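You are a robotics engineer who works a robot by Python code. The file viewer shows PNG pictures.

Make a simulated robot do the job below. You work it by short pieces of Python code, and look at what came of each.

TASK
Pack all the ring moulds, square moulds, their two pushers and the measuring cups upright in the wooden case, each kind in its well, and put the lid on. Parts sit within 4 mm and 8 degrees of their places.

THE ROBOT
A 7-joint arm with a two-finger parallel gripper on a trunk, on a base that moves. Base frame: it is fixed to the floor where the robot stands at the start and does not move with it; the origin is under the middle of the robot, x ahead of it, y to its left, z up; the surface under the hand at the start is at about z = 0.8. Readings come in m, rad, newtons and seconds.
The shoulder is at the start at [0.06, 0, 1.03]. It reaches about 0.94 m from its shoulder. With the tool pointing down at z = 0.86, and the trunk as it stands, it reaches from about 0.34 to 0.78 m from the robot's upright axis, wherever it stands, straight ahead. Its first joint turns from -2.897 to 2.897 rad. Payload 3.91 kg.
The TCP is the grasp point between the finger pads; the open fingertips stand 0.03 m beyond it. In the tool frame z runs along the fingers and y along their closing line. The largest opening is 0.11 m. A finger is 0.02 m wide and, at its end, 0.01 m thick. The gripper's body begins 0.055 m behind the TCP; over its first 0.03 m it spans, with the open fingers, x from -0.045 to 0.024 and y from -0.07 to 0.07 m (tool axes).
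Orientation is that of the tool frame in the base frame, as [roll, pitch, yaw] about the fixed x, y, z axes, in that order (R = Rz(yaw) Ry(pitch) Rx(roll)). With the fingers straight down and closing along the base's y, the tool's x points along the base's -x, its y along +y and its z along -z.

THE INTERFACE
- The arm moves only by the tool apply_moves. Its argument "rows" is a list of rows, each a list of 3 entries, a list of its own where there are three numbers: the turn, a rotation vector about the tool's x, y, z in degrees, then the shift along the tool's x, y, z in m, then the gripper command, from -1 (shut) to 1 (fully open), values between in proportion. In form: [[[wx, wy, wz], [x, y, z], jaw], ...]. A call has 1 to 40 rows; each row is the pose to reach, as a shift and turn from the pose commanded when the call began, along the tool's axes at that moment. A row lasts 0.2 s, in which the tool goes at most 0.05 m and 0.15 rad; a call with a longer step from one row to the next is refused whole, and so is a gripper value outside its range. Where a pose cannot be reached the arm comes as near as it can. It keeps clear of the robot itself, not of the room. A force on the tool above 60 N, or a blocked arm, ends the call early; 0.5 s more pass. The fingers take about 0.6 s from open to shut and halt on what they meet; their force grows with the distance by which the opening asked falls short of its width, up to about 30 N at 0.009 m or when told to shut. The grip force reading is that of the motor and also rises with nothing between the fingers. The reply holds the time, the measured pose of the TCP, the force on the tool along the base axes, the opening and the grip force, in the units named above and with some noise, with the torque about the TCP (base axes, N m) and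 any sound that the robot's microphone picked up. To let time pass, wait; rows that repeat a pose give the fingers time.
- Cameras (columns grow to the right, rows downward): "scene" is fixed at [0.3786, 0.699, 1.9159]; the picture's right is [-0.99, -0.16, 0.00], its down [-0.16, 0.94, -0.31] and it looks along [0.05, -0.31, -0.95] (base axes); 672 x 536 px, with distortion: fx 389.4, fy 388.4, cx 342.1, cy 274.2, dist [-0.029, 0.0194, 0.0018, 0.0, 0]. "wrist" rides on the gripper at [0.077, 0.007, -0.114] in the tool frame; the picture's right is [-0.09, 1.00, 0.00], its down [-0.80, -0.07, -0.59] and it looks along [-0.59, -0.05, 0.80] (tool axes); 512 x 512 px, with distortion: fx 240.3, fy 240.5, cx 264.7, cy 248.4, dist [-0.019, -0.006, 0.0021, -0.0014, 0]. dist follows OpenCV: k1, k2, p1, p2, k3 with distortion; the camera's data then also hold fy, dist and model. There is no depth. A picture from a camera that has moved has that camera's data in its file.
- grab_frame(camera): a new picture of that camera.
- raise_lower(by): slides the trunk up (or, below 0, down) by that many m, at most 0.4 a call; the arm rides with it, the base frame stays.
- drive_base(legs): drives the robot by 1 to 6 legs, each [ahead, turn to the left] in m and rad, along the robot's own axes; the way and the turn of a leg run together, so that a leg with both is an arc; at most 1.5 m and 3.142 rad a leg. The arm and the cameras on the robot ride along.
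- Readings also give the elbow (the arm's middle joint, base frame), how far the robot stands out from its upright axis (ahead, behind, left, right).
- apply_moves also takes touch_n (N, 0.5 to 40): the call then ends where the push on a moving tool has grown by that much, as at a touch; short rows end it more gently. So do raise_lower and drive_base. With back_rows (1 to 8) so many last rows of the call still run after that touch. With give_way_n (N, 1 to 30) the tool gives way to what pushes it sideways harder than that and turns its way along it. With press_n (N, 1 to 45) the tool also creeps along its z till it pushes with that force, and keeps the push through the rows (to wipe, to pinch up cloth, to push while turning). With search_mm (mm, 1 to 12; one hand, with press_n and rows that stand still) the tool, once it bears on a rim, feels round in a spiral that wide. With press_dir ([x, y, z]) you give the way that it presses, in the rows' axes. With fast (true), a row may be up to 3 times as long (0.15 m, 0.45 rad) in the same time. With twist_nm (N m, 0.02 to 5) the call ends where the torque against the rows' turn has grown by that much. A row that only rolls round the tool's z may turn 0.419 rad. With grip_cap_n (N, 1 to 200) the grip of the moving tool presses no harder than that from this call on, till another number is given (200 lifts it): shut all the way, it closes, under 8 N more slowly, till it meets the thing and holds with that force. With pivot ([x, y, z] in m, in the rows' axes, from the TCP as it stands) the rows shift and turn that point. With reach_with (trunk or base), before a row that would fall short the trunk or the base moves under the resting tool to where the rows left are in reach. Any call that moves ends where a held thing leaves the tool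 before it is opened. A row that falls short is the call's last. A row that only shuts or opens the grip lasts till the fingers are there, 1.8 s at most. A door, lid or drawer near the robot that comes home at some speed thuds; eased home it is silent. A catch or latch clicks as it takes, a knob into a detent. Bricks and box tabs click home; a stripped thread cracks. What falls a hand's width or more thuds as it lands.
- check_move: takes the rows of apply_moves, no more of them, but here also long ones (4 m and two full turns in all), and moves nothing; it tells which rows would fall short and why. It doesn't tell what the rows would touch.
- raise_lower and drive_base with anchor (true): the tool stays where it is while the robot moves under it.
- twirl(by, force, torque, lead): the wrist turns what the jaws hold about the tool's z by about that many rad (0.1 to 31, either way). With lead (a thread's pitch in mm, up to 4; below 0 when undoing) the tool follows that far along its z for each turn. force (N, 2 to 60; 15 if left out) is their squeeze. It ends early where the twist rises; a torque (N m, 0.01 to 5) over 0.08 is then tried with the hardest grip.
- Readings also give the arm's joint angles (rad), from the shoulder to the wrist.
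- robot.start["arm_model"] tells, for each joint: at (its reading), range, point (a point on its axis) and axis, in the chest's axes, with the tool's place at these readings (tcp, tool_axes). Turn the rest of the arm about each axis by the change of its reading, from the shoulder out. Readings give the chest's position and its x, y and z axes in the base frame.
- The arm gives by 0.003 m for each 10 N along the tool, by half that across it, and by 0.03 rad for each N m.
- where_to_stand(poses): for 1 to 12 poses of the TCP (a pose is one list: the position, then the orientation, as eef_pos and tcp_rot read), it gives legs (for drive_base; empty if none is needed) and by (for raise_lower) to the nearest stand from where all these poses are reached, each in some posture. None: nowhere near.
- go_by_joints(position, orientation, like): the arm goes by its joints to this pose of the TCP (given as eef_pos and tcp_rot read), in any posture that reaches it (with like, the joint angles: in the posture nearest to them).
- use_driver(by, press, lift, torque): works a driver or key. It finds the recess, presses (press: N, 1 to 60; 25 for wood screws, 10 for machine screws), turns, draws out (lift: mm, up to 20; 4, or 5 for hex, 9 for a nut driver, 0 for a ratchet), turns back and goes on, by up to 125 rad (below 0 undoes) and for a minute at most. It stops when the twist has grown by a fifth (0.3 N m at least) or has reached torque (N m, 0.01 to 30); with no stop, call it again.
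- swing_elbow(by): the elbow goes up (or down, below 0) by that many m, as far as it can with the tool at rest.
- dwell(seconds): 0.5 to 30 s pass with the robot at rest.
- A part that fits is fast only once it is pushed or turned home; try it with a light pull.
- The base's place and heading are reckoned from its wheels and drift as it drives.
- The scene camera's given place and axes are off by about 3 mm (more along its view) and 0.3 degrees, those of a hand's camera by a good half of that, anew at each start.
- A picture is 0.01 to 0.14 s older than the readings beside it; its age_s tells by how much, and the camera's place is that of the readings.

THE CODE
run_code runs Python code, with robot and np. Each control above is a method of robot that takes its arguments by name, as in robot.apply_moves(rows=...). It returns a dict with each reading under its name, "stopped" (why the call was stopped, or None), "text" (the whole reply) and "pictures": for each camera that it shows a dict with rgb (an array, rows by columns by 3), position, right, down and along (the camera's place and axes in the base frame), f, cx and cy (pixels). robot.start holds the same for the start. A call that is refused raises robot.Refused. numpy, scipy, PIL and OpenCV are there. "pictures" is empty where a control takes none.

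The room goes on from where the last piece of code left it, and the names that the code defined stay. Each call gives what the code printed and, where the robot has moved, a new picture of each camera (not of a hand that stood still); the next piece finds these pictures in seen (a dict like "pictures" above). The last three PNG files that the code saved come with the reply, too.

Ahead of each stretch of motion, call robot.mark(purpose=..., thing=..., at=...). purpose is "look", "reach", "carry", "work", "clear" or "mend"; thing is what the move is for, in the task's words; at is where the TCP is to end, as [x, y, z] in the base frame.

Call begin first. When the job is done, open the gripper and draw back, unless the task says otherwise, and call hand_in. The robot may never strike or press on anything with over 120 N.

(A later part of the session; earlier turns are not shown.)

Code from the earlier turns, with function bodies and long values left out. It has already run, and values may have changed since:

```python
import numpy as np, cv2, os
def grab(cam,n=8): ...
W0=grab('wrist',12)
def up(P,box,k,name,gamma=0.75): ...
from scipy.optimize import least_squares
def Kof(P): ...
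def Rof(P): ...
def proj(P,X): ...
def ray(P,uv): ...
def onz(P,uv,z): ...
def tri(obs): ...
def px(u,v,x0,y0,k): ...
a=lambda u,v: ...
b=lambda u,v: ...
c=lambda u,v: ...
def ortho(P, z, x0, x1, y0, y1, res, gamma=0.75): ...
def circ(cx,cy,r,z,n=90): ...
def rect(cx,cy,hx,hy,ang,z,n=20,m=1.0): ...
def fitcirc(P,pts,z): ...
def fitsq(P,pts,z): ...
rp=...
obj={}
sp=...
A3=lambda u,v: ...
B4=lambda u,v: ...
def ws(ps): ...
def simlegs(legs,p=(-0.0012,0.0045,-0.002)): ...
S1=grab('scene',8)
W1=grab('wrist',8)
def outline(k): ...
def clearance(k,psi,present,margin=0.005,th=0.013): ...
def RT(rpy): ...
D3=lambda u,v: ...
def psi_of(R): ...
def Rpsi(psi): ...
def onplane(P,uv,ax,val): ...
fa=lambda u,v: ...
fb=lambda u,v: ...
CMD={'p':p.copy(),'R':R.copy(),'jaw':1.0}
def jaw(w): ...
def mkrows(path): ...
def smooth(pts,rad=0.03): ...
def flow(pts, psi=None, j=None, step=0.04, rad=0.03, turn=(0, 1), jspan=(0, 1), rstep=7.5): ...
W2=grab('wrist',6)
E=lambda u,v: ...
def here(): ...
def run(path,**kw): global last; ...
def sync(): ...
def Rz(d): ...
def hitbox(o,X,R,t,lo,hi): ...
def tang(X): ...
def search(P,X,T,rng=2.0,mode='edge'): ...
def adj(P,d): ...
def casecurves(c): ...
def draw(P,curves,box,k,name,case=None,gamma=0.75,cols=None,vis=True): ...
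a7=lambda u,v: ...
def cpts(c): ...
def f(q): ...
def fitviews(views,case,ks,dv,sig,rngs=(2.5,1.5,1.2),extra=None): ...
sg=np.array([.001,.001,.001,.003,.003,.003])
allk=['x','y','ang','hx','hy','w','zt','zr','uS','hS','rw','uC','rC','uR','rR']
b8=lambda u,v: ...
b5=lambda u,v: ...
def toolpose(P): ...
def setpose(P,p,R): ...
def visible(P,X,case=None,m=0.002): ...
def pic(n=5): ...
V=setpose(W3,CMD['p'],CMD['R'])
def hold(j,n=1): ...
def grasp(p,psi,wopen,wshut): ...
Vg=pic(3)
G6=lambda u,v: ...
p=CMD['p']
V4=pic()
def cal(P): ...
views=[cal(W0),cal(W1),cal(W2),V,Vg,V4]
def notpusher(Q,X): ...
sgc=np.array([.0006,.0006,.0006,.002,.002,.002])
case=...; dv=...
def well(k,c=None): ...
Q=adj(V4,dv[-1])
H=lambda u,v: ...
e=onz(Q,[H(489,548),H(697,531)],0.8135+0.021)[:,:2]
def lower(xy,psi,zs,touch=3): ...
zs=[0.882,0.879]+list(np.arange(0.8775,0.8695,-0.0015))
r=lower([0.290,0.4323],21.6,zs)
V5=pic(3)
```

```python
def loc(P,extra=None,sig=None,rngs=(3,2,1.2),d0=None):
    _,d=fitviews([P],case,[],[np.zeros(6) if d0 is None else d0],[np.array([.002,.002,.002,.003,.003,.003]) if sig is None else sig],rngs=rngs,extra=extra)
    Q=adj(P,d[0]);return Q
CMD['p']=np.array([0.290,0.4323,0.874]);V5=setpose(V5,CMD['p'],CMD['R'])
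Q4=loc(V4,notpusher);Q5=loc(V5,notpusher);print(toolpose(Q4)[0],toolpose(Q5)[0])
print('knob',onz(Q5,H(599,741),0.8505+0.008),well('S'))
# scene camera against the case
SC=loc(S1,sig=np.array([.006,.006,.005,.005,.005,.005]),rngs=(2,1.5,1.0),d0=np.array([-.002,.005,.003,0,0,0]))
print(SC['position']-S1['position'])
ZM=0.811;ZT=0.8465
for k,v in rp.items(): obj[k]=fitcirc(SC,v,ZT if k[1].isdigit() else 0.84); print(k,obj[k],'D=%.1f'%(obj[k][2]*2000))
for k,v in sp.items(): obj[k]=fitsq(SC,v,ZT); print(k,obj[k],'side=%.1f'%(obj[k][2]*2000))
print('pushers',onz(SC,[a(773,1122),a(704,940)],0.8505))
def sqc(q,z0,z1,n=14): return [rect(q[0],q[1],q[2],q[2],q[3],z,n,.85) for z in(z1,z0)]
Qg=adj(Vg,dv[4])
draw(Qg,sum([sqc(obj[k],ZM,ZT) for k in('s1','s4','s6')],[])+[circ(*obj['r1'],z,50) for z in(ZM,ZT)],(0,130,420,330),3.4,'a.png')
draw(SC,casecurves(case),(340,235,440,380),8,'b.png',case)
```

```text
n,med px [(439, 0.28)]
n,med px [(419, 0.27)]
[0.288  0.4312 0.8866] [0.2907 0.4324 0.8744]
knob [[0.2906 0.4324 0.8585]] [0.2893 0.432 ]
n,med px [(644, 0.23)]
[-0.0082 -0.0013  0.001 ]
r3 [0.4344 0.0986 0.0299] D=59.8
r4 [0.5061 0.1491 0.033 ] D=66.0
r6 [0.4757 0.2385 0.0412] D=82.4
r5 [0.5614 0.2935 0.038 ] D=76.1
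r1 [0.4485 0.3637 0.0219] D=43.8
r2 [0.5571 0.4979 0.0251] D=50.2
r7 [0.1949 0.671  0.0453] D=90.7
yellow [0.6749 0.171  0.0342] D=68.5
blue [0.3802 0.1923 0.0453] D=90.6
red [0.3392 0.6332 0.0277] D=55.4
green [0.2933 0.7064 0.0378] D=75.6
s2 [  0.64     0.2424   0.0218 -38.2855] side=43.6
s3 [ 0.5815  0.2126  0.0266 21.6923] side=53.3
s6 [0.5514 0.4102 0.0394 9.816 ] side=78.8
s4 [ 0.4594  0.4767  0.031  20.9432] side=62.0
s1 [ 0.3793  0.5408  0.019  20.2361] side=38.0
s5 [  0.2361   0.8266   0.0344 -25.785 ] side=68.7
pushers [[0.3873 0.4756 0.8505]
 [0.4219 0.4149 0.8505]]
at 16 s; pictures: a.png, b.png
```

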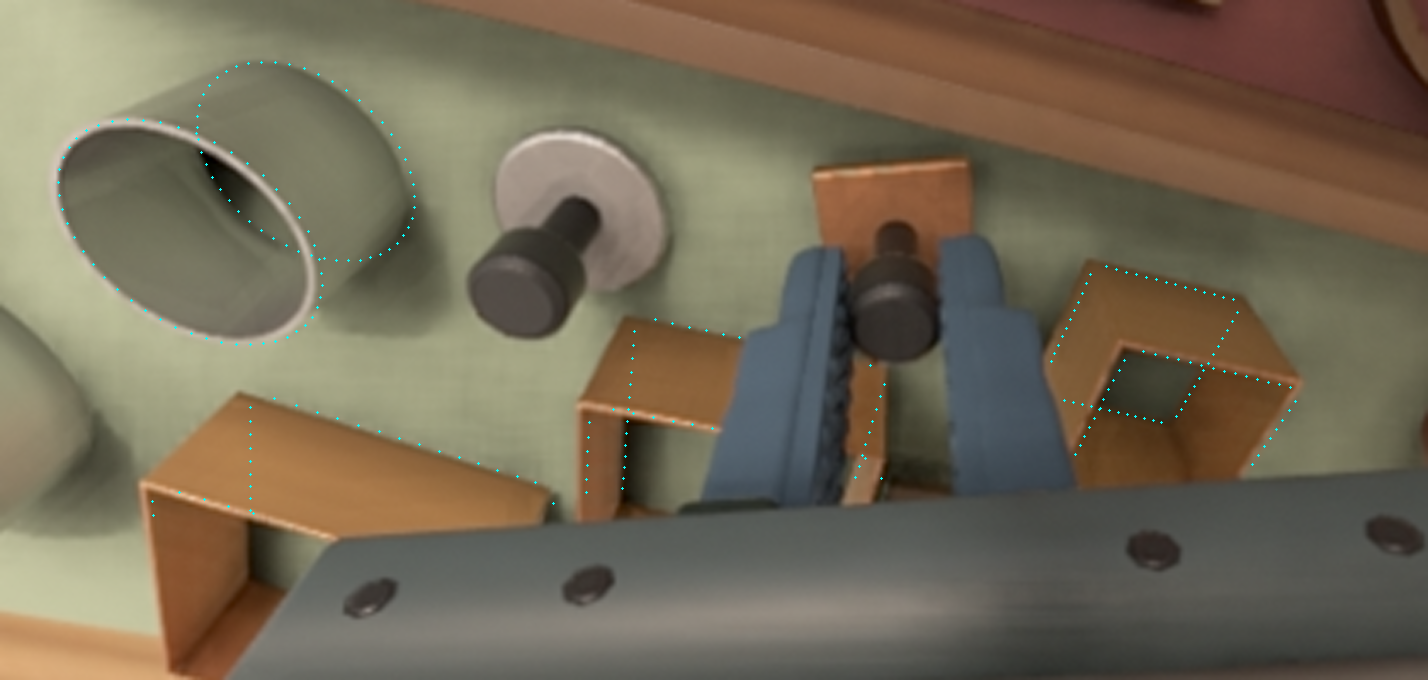

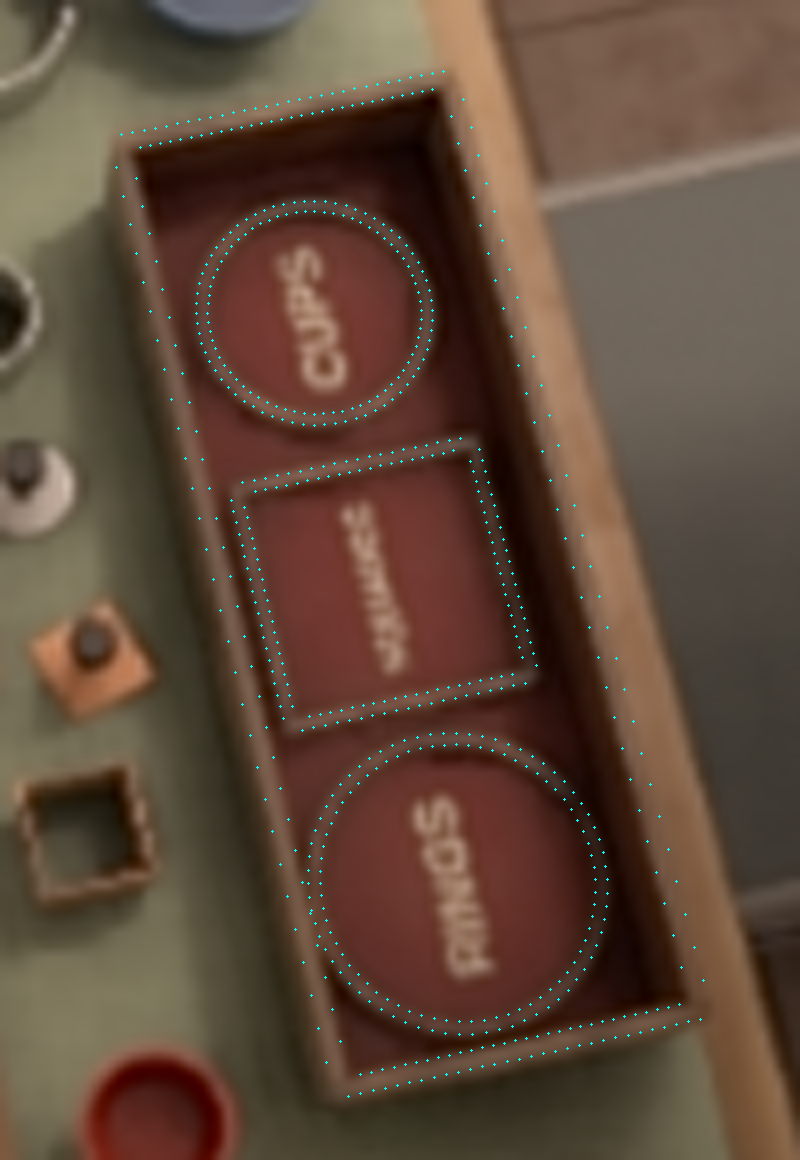

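```python
def leave_to(wrel,xy,psi,wopen,zh=0.889,zc=0.925,thing='',nxt='',zg=0.857,jspan=None):
    p=CMD['p'].copy();ps=psi_of(CMD['R'])
    robot.mark(purpose="clear",thing=thing,at=[p[0],p[1],zc])
    run(hold(jaw(wrel)))
    robot.mark(purpose="reach",thing=nxt,at=[float(xy[0]),float(xy[1]),zg])
    L=(zc-p[2])+np.linalg.norm(xy-p[:2])+(zc-zh);f0=min((0.905-p[2])/L+0.03,0.6)
    return run(flow([[p[0],p[1],zc],[*xy,zc],[*xy,zh]],psi=psi,j=jaw(wopen),turn=(f0,0.93),jspan=jspan or (f0,0.85),rad=0.022))
def fitpart(P,curvefn,q0,rngs=(4,2.5,1.5),mode='ridge',extra=None,prior=None,thr=0.004,case_=True):
    q=np.array(q0,float)
    for rng in rngs:
        L=curvefn(q);X=np.vstack(L);T=np.vstack([tang(x) for x in L]);v=visible(P,X,case if case_ else None,0.0012)
        if extra is not None:v&=extra(P,X)
        uv,n,st=search(P,X,T,rng,mode);v&=st>thr;w=np.clip(st[v]/(4*thr),0,1)
        def f(z):
            e=((proj(P,np.vstack(curvefn(z))[v])-uv[v])*n[v]).sum(1)/(0.25*rng)
            return np.r_[np.sign(e)*np.sqrt(np.log1p(e*e))*w,[] if prior is None else (z-q0)/np.array(prior)]
        q=least_squares(f,q,x_scale=np.where(np.abs(q)>2,1,1e-3),max_nfev=40).x
    e=((proj(P,np.vstack(curvefn(q))[v])-uv[v])*n[v]).sum(1)
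    print('  fit',q,'n',int(v.sum()),'of',len(v),'med px %.2f'%np.median(np.abs(e)));return q
def boxof(P,X,pad=14):
    uv=proj(P,X);lo=np.clip(uv.min(0)-pad,0,511).astype(int);hi=np.clip(uv.max(0)+pad,0,511).astype(int);return (lo[0],lo[1],hi[0],min(hi[1],300))
def show(P,curves,name='a.png',cols=None,pad=22,size=900):
    bx=boxof(P,np.vstack(curves),pad);draw(P,curves,bx,round(size/max(bx[2]-bx[0],bx[3]-bx[1]),1),name,case,cols=cols)
def see_sq(k,P):
    o=obj[k];q=fitpart(P,lambda q:[rect(*q[:3],q[2],q[3],ZT,24,.88)],o,prior=[.004,.004,.001,4])
    show(P,sqc(q,ZM,ZT));print('  shift mm',((q-o)[:3]*1000).round(1),round(q[3]-o[3],1));return q
CMD['p'][2]=0.8742
leave_to(0.028,obj['s1'][:2],20.2,0.056,thing='square pusher',nxt='square mould 1 (smallest)')
P=pic();q=see_sq('s1',P)
```

```text
t=16.5 tcp [0.2907 0.4311 0.8749] err_mm [ 0.7 -1.2  0.7] rot_err [-0.03 -0.02 -0.26] F=[0.2, 0.2, 0.5] w=0.0276 g=0.0 stop=None
   ['mean force: [-0.09, 0.09, 0.18]']
t=18.5 tcp [0.3792 0.5415 0.8892] err_mm [-0.1  0.7  0.2] rot_err [-0.11 -0.07  0.19] F=[-0.2, -0.6, 0.2] w=0.056 g=0.0 stop=None
  fit [ 0.379   0.5379  0.0193 21.3522] n 96 of 96 med px 0.22
  shift mm [-0.3 -2.9  0.3] 1.1
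at 19 s; pictures: scene, wrist, a.png
```

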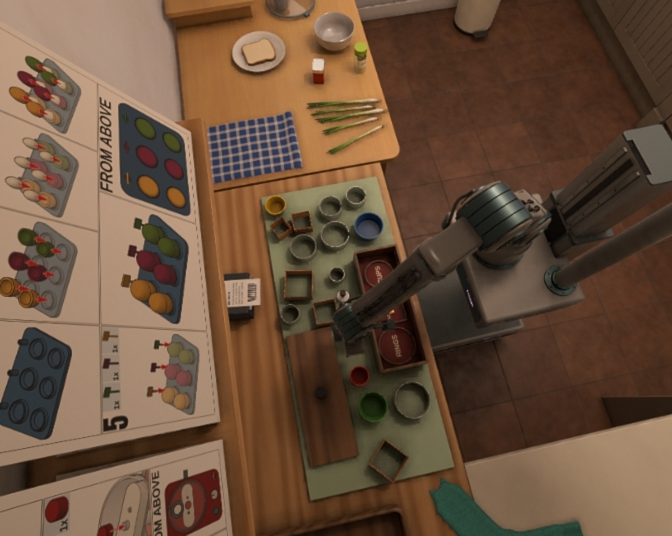

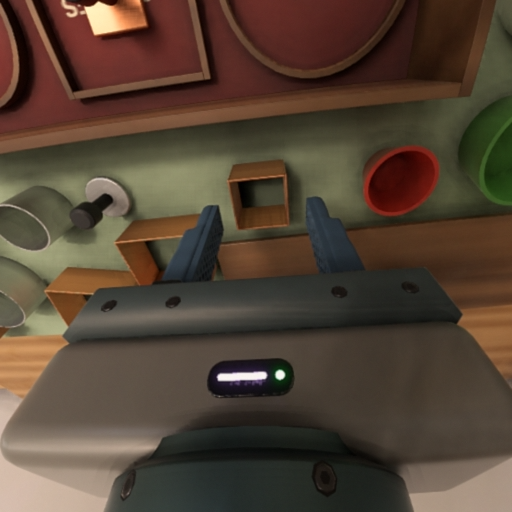

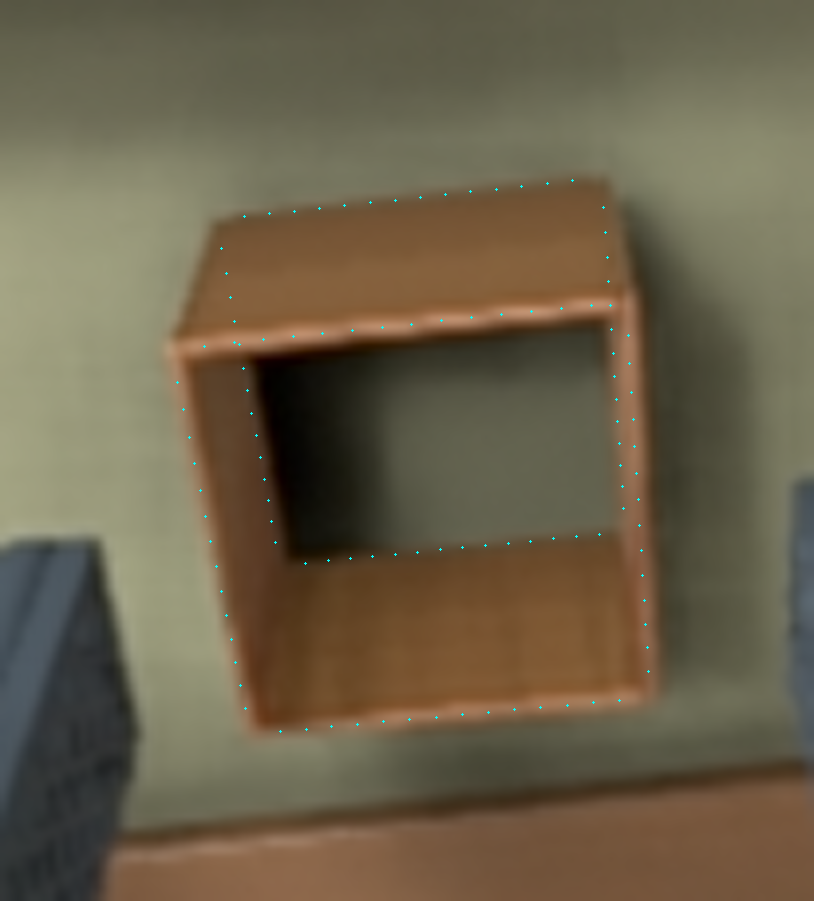

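```python
ZG=0.857
def pick_carry(k,q,psi,wopen,wout,tgt,psit,zh,thing,zg=None,zc=0.936,via=None):
    zg=zg or ZG
    robot.mark(purpose="reach",thing=thing,at=[float(q[0]),float(q[1]),zg])
    r=grasp([q[0],q[1],zg],psi,wopen,wout-0.0065)
    if r['stopped'] or abs(r['grip_width']-wout)>0.004 or r['grasp_force']<8: print('CHECK GRIP');return False
    robot.mark(purpose="carry",thing=thing,at=[float(tgt[0]),float(tgt[1]),zg+0.008])
    L=(zc-zg)+np.linalg.norm(tgt-q[:2])+(zc-zh)
    r=run(flow([[q[0],q[1],zc],[*tgt,zc],[*tgt,zh]],psi=psit,turn=(0.042/L,0.92),rad=0.02));return True
obj['s1']=q
pick_carry('s1',q,q[3],0.054,0.040,well('S'),21.5,0.885,'square mould 1 (smallest)')
P=pic();up(P,(130,60,400,300),4.5,'a.png')
```

```text
t=19.9 tcp [0.378  0.5385 0.858 ] err_mm [-1.   0.6  1. ] rot_err [-0.1 -0.1  0. ] F=[-0.3, -0.1, -0.9] w=0.0393 g=17.0 stop=None
t=22.1 tcp [0.2895 0.4307 0.8853] err_mm [ 0.2 -1.3  0.3] rot_err [-0.09  0.01 -0.19] F=[0.9, 0.0, -0.9] w=0.0393 g=17.4 stop=None
at 22 s; pictures: scene, wrist, a.png
```

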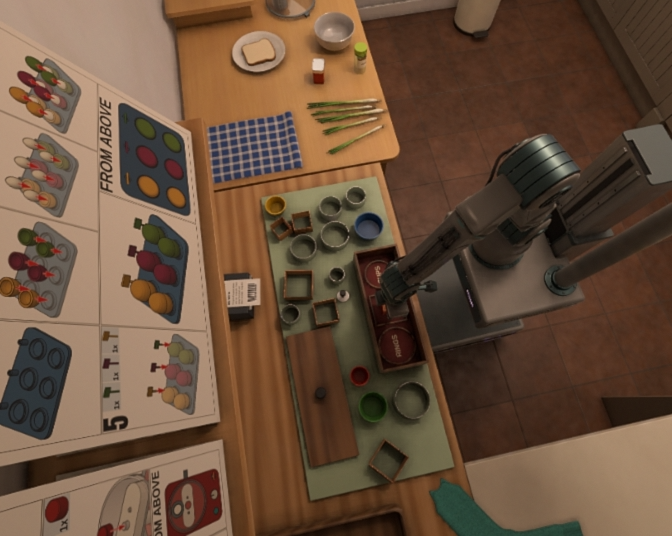

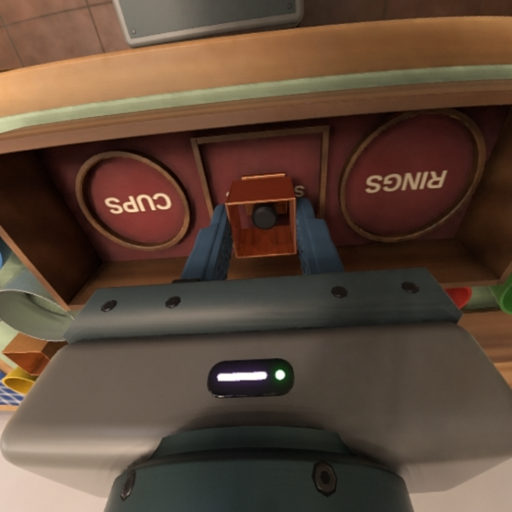

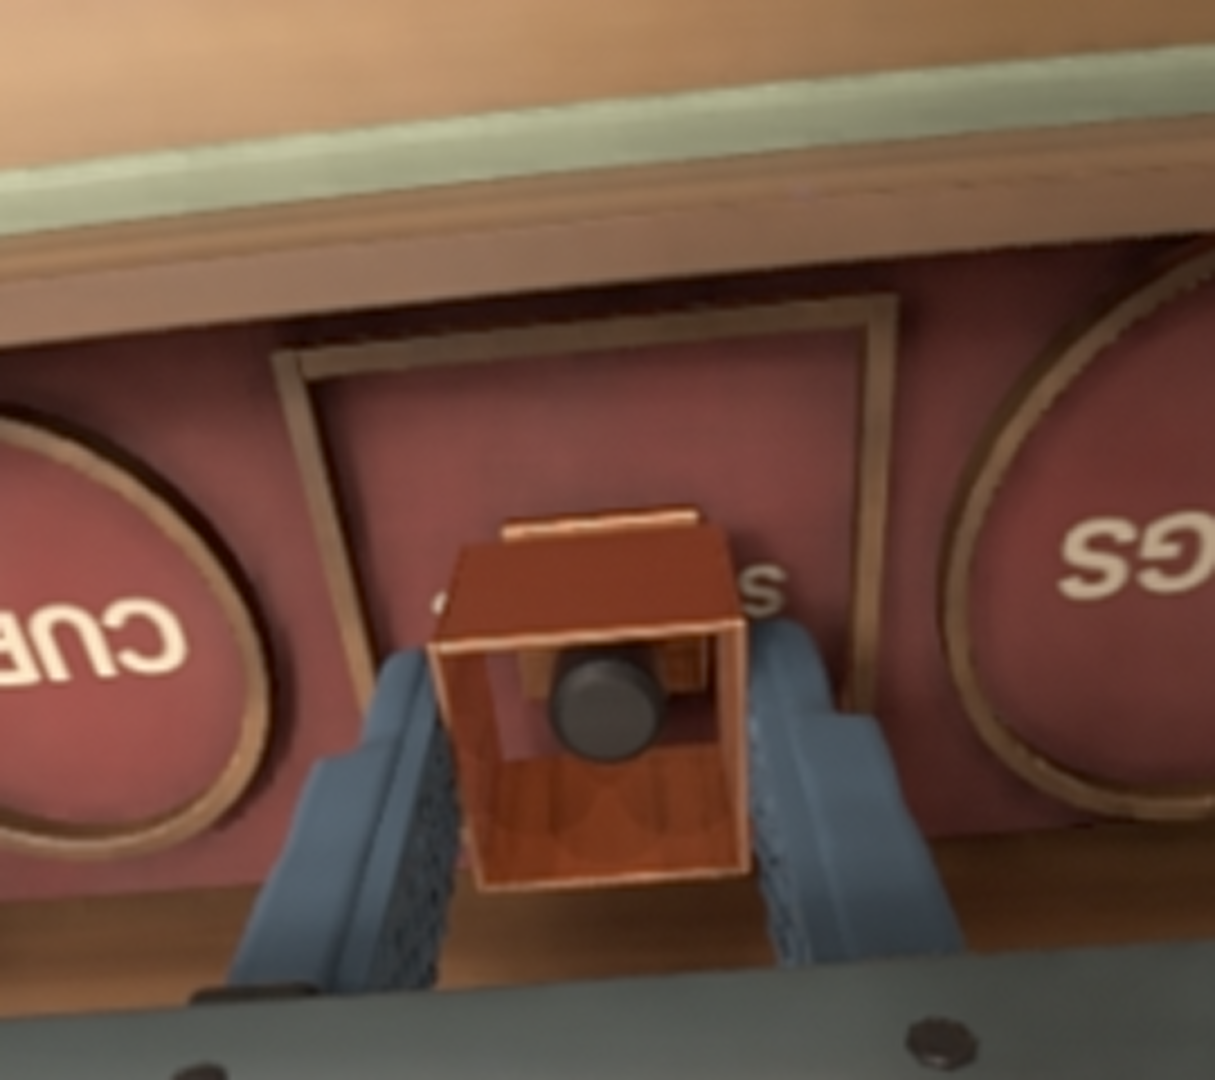

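```python
HT=ZT-ZM; ZF=ZM+0.008
def hullmask(P,Xs,grow=3):
    m=np.zeros((512,512),np.uint8)
    for X in Xs: cv2.fillConvexPoly(m,cv2.convexHull(proj(P,X).round().astype(np.int32)),1)
    m=cv2.dilate(m,np.ones((2*grow+1,2*grow+1),np.uint8))
    def ex(Q,X):
        uv=np.clip(proj(Q,X),0,511).round().astype(int);return m[uv[:,1],uv[:,0]]==0
    return ex
def shape(q,z,n=24):
    return rect(q[0],q[1],q[2],q[2],q[3],z,n,.88) if len(q)==4 else circ(q[0],q[1],q[2],z,4*n)
def full(q,z): return rect(q[0],q[1],q[2],q[2],q[3],z,3,1) if len(q)==4 else circ(q[0],q[1],q[2],z,40)
STK={}
def over(P,k,wk,prev=None,zg=None):
    zg=zg or ZG;o=obj[k];t=CMD['p'];zt=t[2]-(zg-ZT)
    q0=np.array([t[0],t[1],o[2]]+([psi_of(CMD['R'])] if k[0]=='s' else []))
    hs=[np.r_[full(q0,zt),full(q0,zt-HT)]]
    if prev: hs.append(np.r_[full(STK[prev],ZF),full(STK[prev],ZF+HT)])
    Q=loc(P,hullmask(P,hs,4));tp,tR=toolpose(Q);print('  tool by case',tp,'minus cmd',((tp-t)*1000).round(1),'dpsi %.2f'%(psi_of(tR)-psi_of(CMD['R'])))
    zt=tp[2]-(zg-ZT);q0[:2]=tp[:2]
    q=fitpart(Q,lambda q:[shape(q,zt)],q0,rngs=(3,2,1.5),prior=[.003,.003,.0005,2][:len(q0)])
    cur=[shape(q,zt),shape(q,zt-HT)];cols=[(0,255,255)]*2
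    if prev: cur+=[shape(STK[prev],ZF+HT),shape(STK[prev],ZF)];cols+=[(255,255,0)]*2
    show(Q,cur,cols=cols)
    print('  held - well mm',((q[:2]-well(wk))*1000).round(1),'held - tool',((q[:2]-tp[:2])*1000).round(1),('prev - well',((STK[prev][:2]-well(wk))*1000).round(1)) if prev else '')
    return Q,q
Q,q=over(P,'s1','S')
e=onz(Q,[H(503,531),H(697,517)],ZF+0.0035)[:,:2];print(e.mean(0)+0.0163*np.array([np.cos(np.radians(21.4)),np.sin(np.radians(21.4))]),np.linalg.norm(e[1]-e[0]),onz(Q,H(607,708),ZF+0.0395),onz(Q,H(607,708),ZF+0.038))
```

```text
n,med px [(419, 0.27)]
  tool by case [0.2897 0.431  0.8856] minus cmd [ 0.4 -1.   0.6] dpsi -0.14
  fit [ 0.2904  0.4312  0.0194 21.4432] n 59 of 96 med px 0.12
  held - well mm [ 1.1 -0.8] held - tool [0.7 0.2] 
[0.2917 0.4328] 0.03243858708326846 [[0.2903 0.4322 0.8585]] [[0.2911 0.4325 0.857 ]]
at 22 s; pictures: a.png
```

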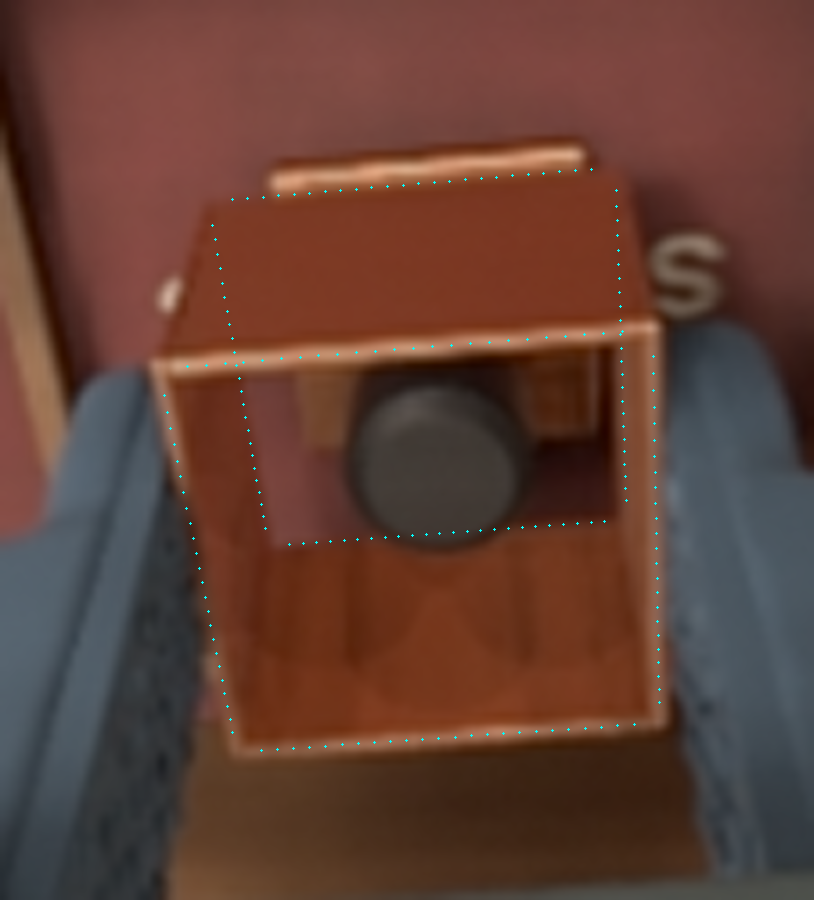

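```python
def setdown(dxy,dpsi=0,zend=None,touch=5,fine=0.003):
    zend=zend or ZG+0.008;p=CMD['p'].copy();xy=p[:2]+dxy;psi=psi_of(CMD['R'])+dpsi
    zs=list(np.linspace(p[2],zend+0.003,max(2,int(np.ceil((p[2]-zend-0.003)/0.0048))+1))[1:])+[zend+0.0012,zend]
    r=lower(xy,psi,zs,touch)
    if r['stopped']: CMD['p'][:2]=xy
    return r
def seated(k,wk,prev=None,zg=None):
    P=pic(4);Q,q=over(P,k,wk,None,zg);STK[k]=q;return Q,q
setdown(np.array([-0.0005,0.0007]))
Q,q=seated('s1','S')
```

```text
t=23.6 tcp [0.2881 0.4343 0.8657] err_mm [-0.7  1.6  0.7] rot_err [ 0.05 -0.08 -0.19] F=[-0.1, -0.1, 1.0] w=0.0393 g=17.4 stop=None
n,med px [(368, 0.28)]
  tool by case [0.2891 0.4341 0.866 ] minus cmd [0.3 1.4 1. ] dpsi -0.19
  fit [ 0.2898  0.4343  0.0193 21.5549] n 59 of 96 med px 0.12
  held - well mm [0.5 2.3] held - tool [0.7 0.2]
at 24 s; pictures: scene, wrist, a.png
```

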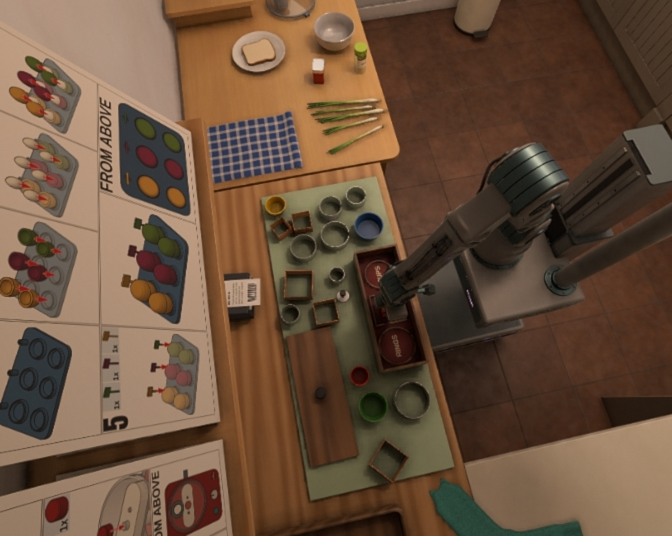

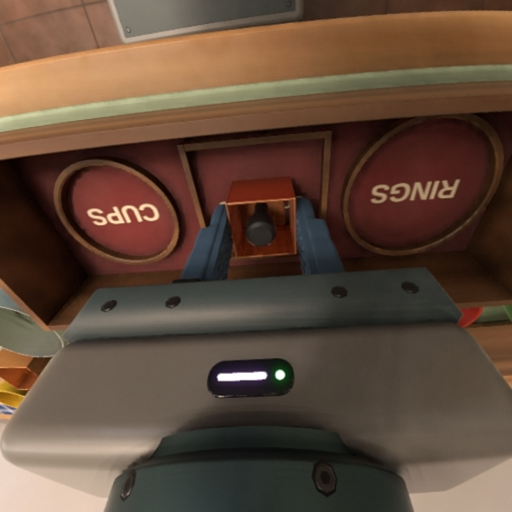

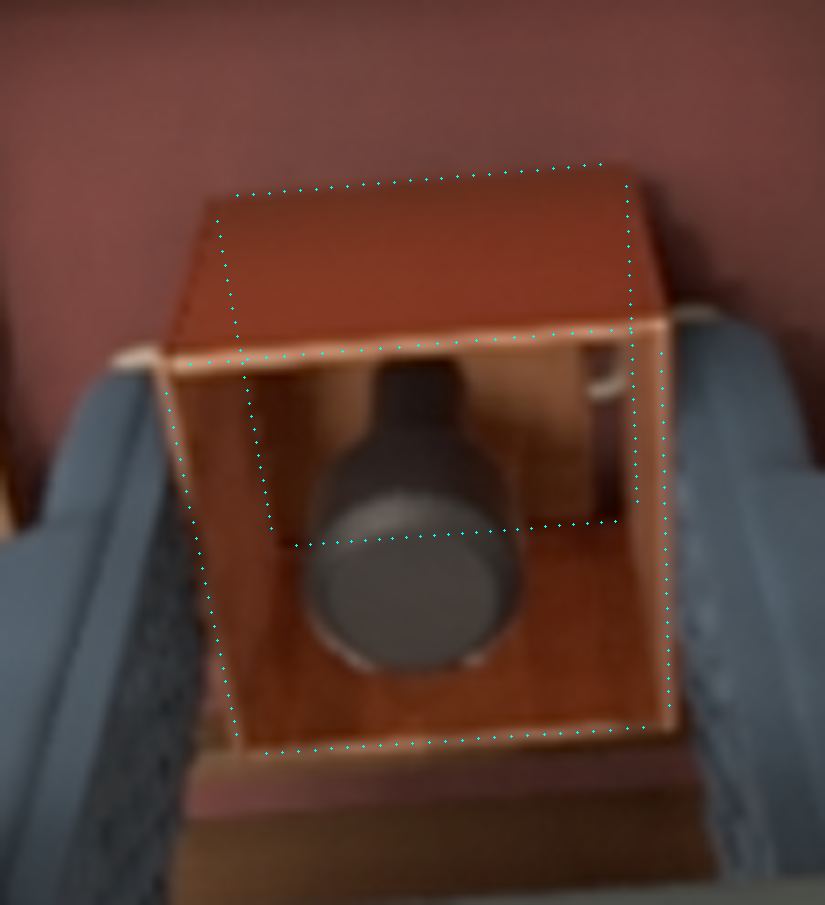

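```python
print(last['joint angles'])
def nudge(d,dz=0):
    p=CMD['p']+[d[0],d[1],dz];return run([(p,psi_of(CMD['R']),CMD['jaw'])])
nudge([0,-0.0012]);print(last['joint angles'])
Q,q=seated('s1','S')
```

```text
[-0.38, 0.391, -0.093, 2.293, 0.073, 0.461, 0.255]
t=24.0 tcp [0.2889 0.433  0.8664] err_mm [0.1 1.5 1.4] rot_err [-0.16 -0.12 -0.08] F=[0.3, 0.0, 0.0] w=0.0393 g=17.1 stop=None
[-0.379, 0.389, -0.091, 2.293, 0.073, 0.461, 0.251]
n,med px [(375, 0.23)]
  tool by case [0.2894 0.4336 0.866 ] minus cmd [0.6 2.1 1. ] dpsi -0.20
  fit [ 0.2901  0.4338  0.0194 21.5434] n 59 of 96 med px 0.12
  held - well mm [0.8 1.8] held - tool [0.7 0.2]
at 24 s; pictures: scene, wrist, a.png
```

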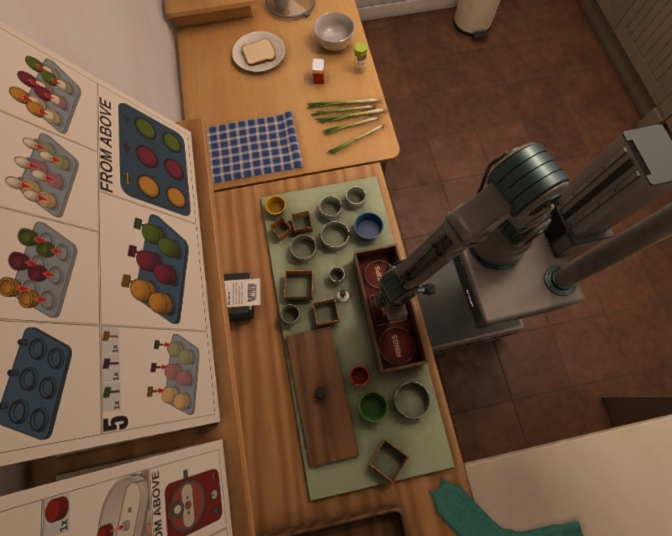

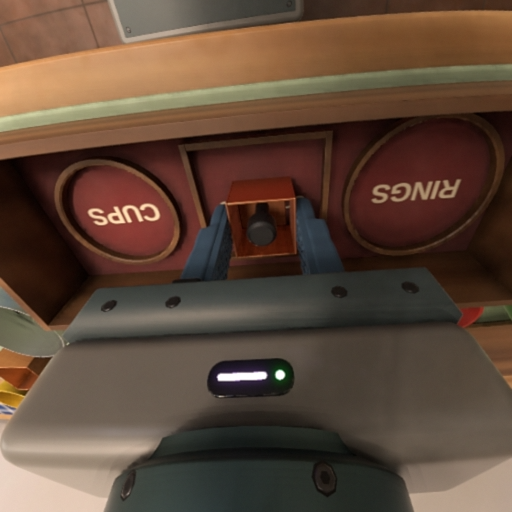

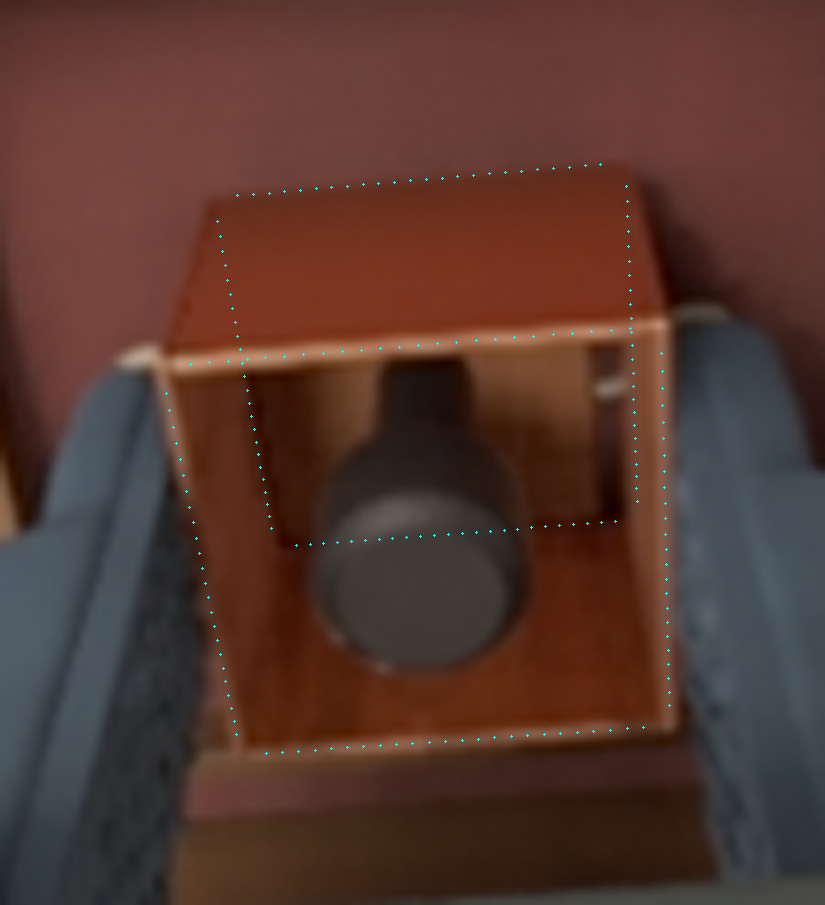

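```python
nudge([-0.0003,-0.0013]);Q,q=seated('s1','S')
obj['s2'][2]=0.0233
leave_to(0.050,obj['s2'][:2],51.7,0.058,thing='square mould 1 (smallest)',nxt='square mould 2')
P=pic();q=see_sq('s2',P);up(P,(130,60,400,300),4.5,'b.png')
```

```text
t=24.5 tcp [0.2885 0.4301 0.8654] err_mm [-0.  -0.1  0.4] rot_err [-0.09 -0.07 -0.17] F=[-0.5, 0.8, 0.3] w=0.0393 g=16.6 stop=None
n,med px [(376, 0.3)]
  tool by case [0.2889 0.431  0.8659] minus cmd [0.4 0.8 0.9] dpsi -0.17
  fit [ 0.2895  0.4312  0.0194 21.5526] n 59 of 96 med px 0.13
  held - well mm [ 0.2 -0.8] held - tool [0.7 0.2] 
t=25.0 tcp [0.2885 0.4304 0.8653] err_mm [-0.   0.2  0.3] rot_err [-0.15 -0.07 -0.17] F=[0.4, 0.1, -0.2] w=0.0503 g=0.0 stop=None
   ['mean force: [0.21, -0.1, -0.09]']
t=28.2 tcp [0.6394 0.2429 0.8888] err_mm [-0.6  0.5 -0.2] rot_err [ 0.04  0.11 -0.06] F=[-0.1, -0.3, 0.5] w=0.0583 g=0.1 stop=None
  fit [  0.642    0.2408   0.0235 -40.864 ] n 95 of 96 med px 0.15
  shift mm [ 2.  -1.6  0.2] -2.6
at 28 s; pictures: scene, wrist, a.png, b.png
```

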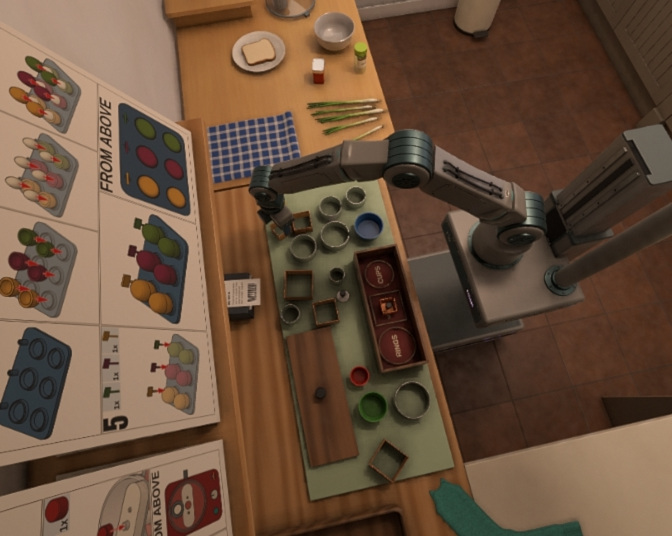

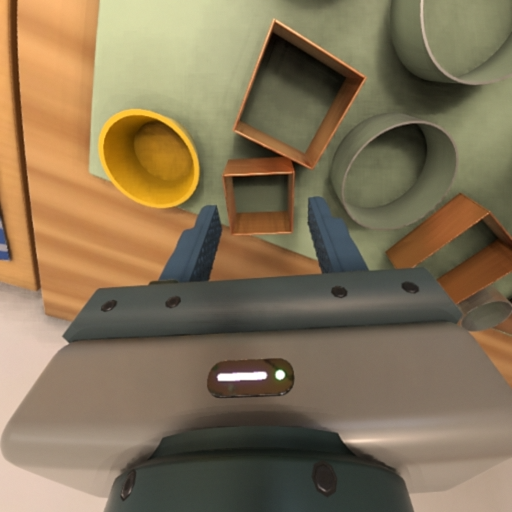

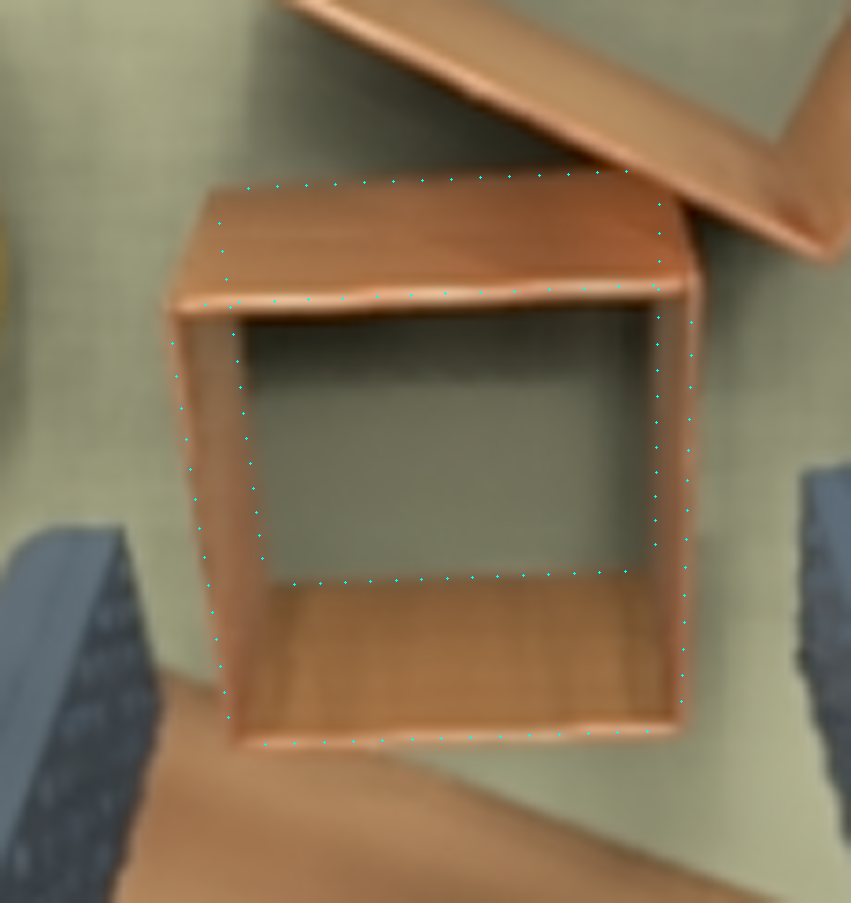

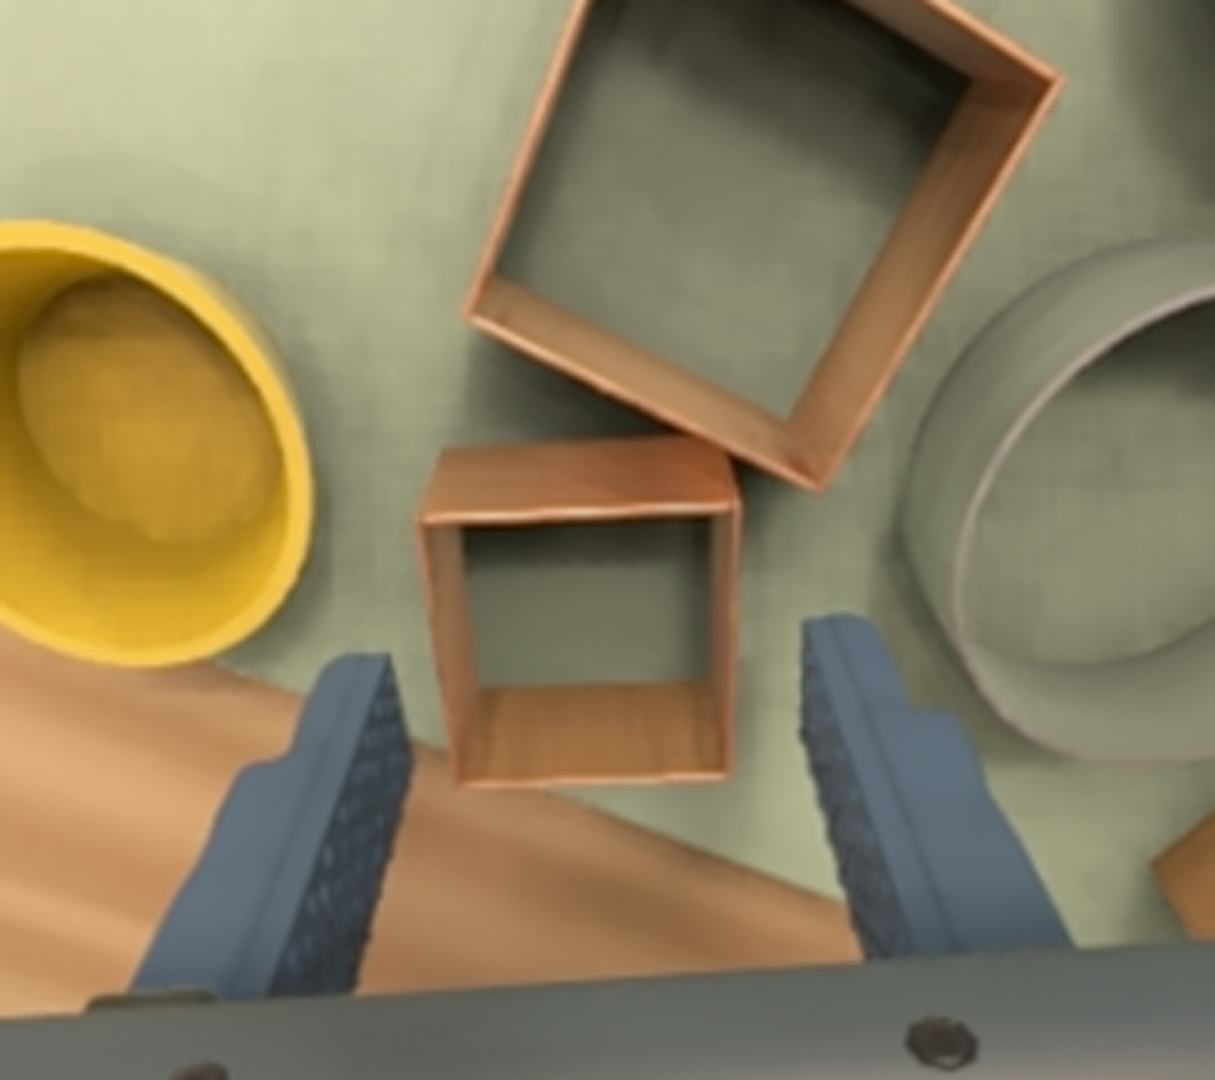

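```python
obj['s2']=q;P_s2=P
obj['s3'][2]=0.0273
obj['s3']=fitpart(P,lambda q:[shape(q,ZT)],obj['s3']+[.002,-.0016,0,0],rngs=(6,4,2.5,1.5),prior=[.004,.004,.001,4])
obj['r5']=fitpart(P,lambda q:[shape(q,ZT)],obj['r5']+[.002,-.0016,0],rngs=(6,4,2.5,1.5),prior=[.004,.004,.001])
ypts=[(99,152),(108,118),(135,109),(175,124),(199,168),(185,201),(160,208),(122,192)]
for z in(0.836,0.84,0.844):
    y=fitcirc(P,ypts,z);print(z,y,fitcirc(SC,rp['yellow'],z))
y=fitpart(P,lambda q:[shape(q,0.84)],fitcirc(P,ypts,0.84),mode='edge',rngs=(2,1.5),thr=0.01)
def fingers(xy,psi,w,z,th=0.010):
    ey=np.array([-np.sin(np.radians(psi)),np.cos(np.radians(psi))])
    return [rect(*(xy+s*ey*(w/2+th/2)),0.01,th/2,psi,z,8) for s in(1,-1)]
F=fingers(q[:2],q[3]+90,0.057,0.843)
for n,X in(('y',shape(y,0)),('r5',shape(obj['r5'],0)),('s3',shape(obj['s3'],0))): print(n,min(np.linalg.norm(f[:,None,:2]-X[None,:,:2],axis=2).min() for f in F))
draw(P,[shape(y,.84),shape(obj['r5'],ZT),shape(obj['s3'],ZT)]+F,(80,0,480,280),3.2,'a.png',vis=False)
```

```text
fit [ 0.5832  0.2095  0.0273 21.5492] n 96 of 96 med px 0.12
  fit [0.5612 0.2922 0.0372] n 93 of 96 med px 0.14
0.836 [0.6785 0.1697 0.0337] [0.676  0.169  0.0344]
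0.84 [0.6762 0.1701 0.0329] [0.6749 0.171  0.0342]
0.844 [0.674  0.1705 0.0321] [0.6738 0.1729 0.0341]
  fit [0.6762 0.17   0.0327] n 95 of 96 med px 0.11
y 0.007063271855287837
r5 0.019212844505999537
s3 0.016775821095656684
at 28 s; pictures: a.png
```

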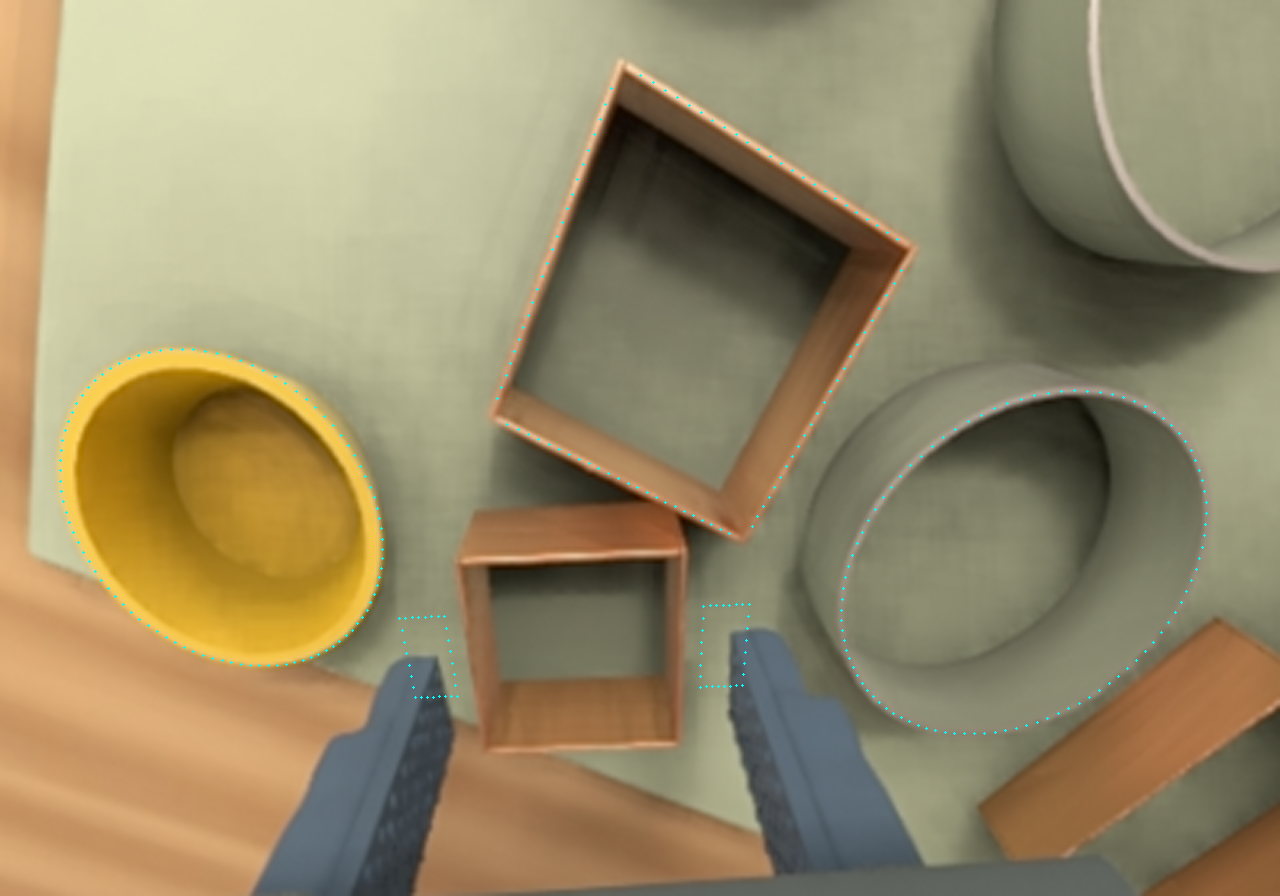

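```python
obj['yellow']=y
pick_carry('s2',q,q[3]+90,0.058,0.048,well('S')-[.0003,.0003],21.6,0.905,'square mould 2')
P=pic();Q,q=over(P,'s2','S','s1')
```

```text
t=29.5 tcp [0.6435 0.2407 0.8565] err_mm [ 1.5 -0.1 -0.5] rot_err [ 0.05  0.18 -0.26] F=[-0.8, -0.1, -0.7] w=0.0476 g=17.6 stop=None
t=32.8 tcp [0.2899 0.4305 0.9043] err_mm [ 0.9 -1.2 -0.7] rot_err [0.08 0.01 0.03] F=[-0.3, -1.3, -0.2] w=0.0476 g=18.6 stop=None
n,med px [(467, 0.23)]
  tool by case [0.2907 0.431  0.9045] minus cmd [ 1.7 -0.7 -0.5] dpsi -0.06
  fit [ 0.2916  0.4313  0.0235 21.4823] n 67 of 96 med px 0.12
  held - well mm [ 2.3 -0.7] held - tool [0.9 0.3] ('prev - well', array([ 0.2, -0.8]))
at 33 s; pictures: scene, wrist, a.png
```

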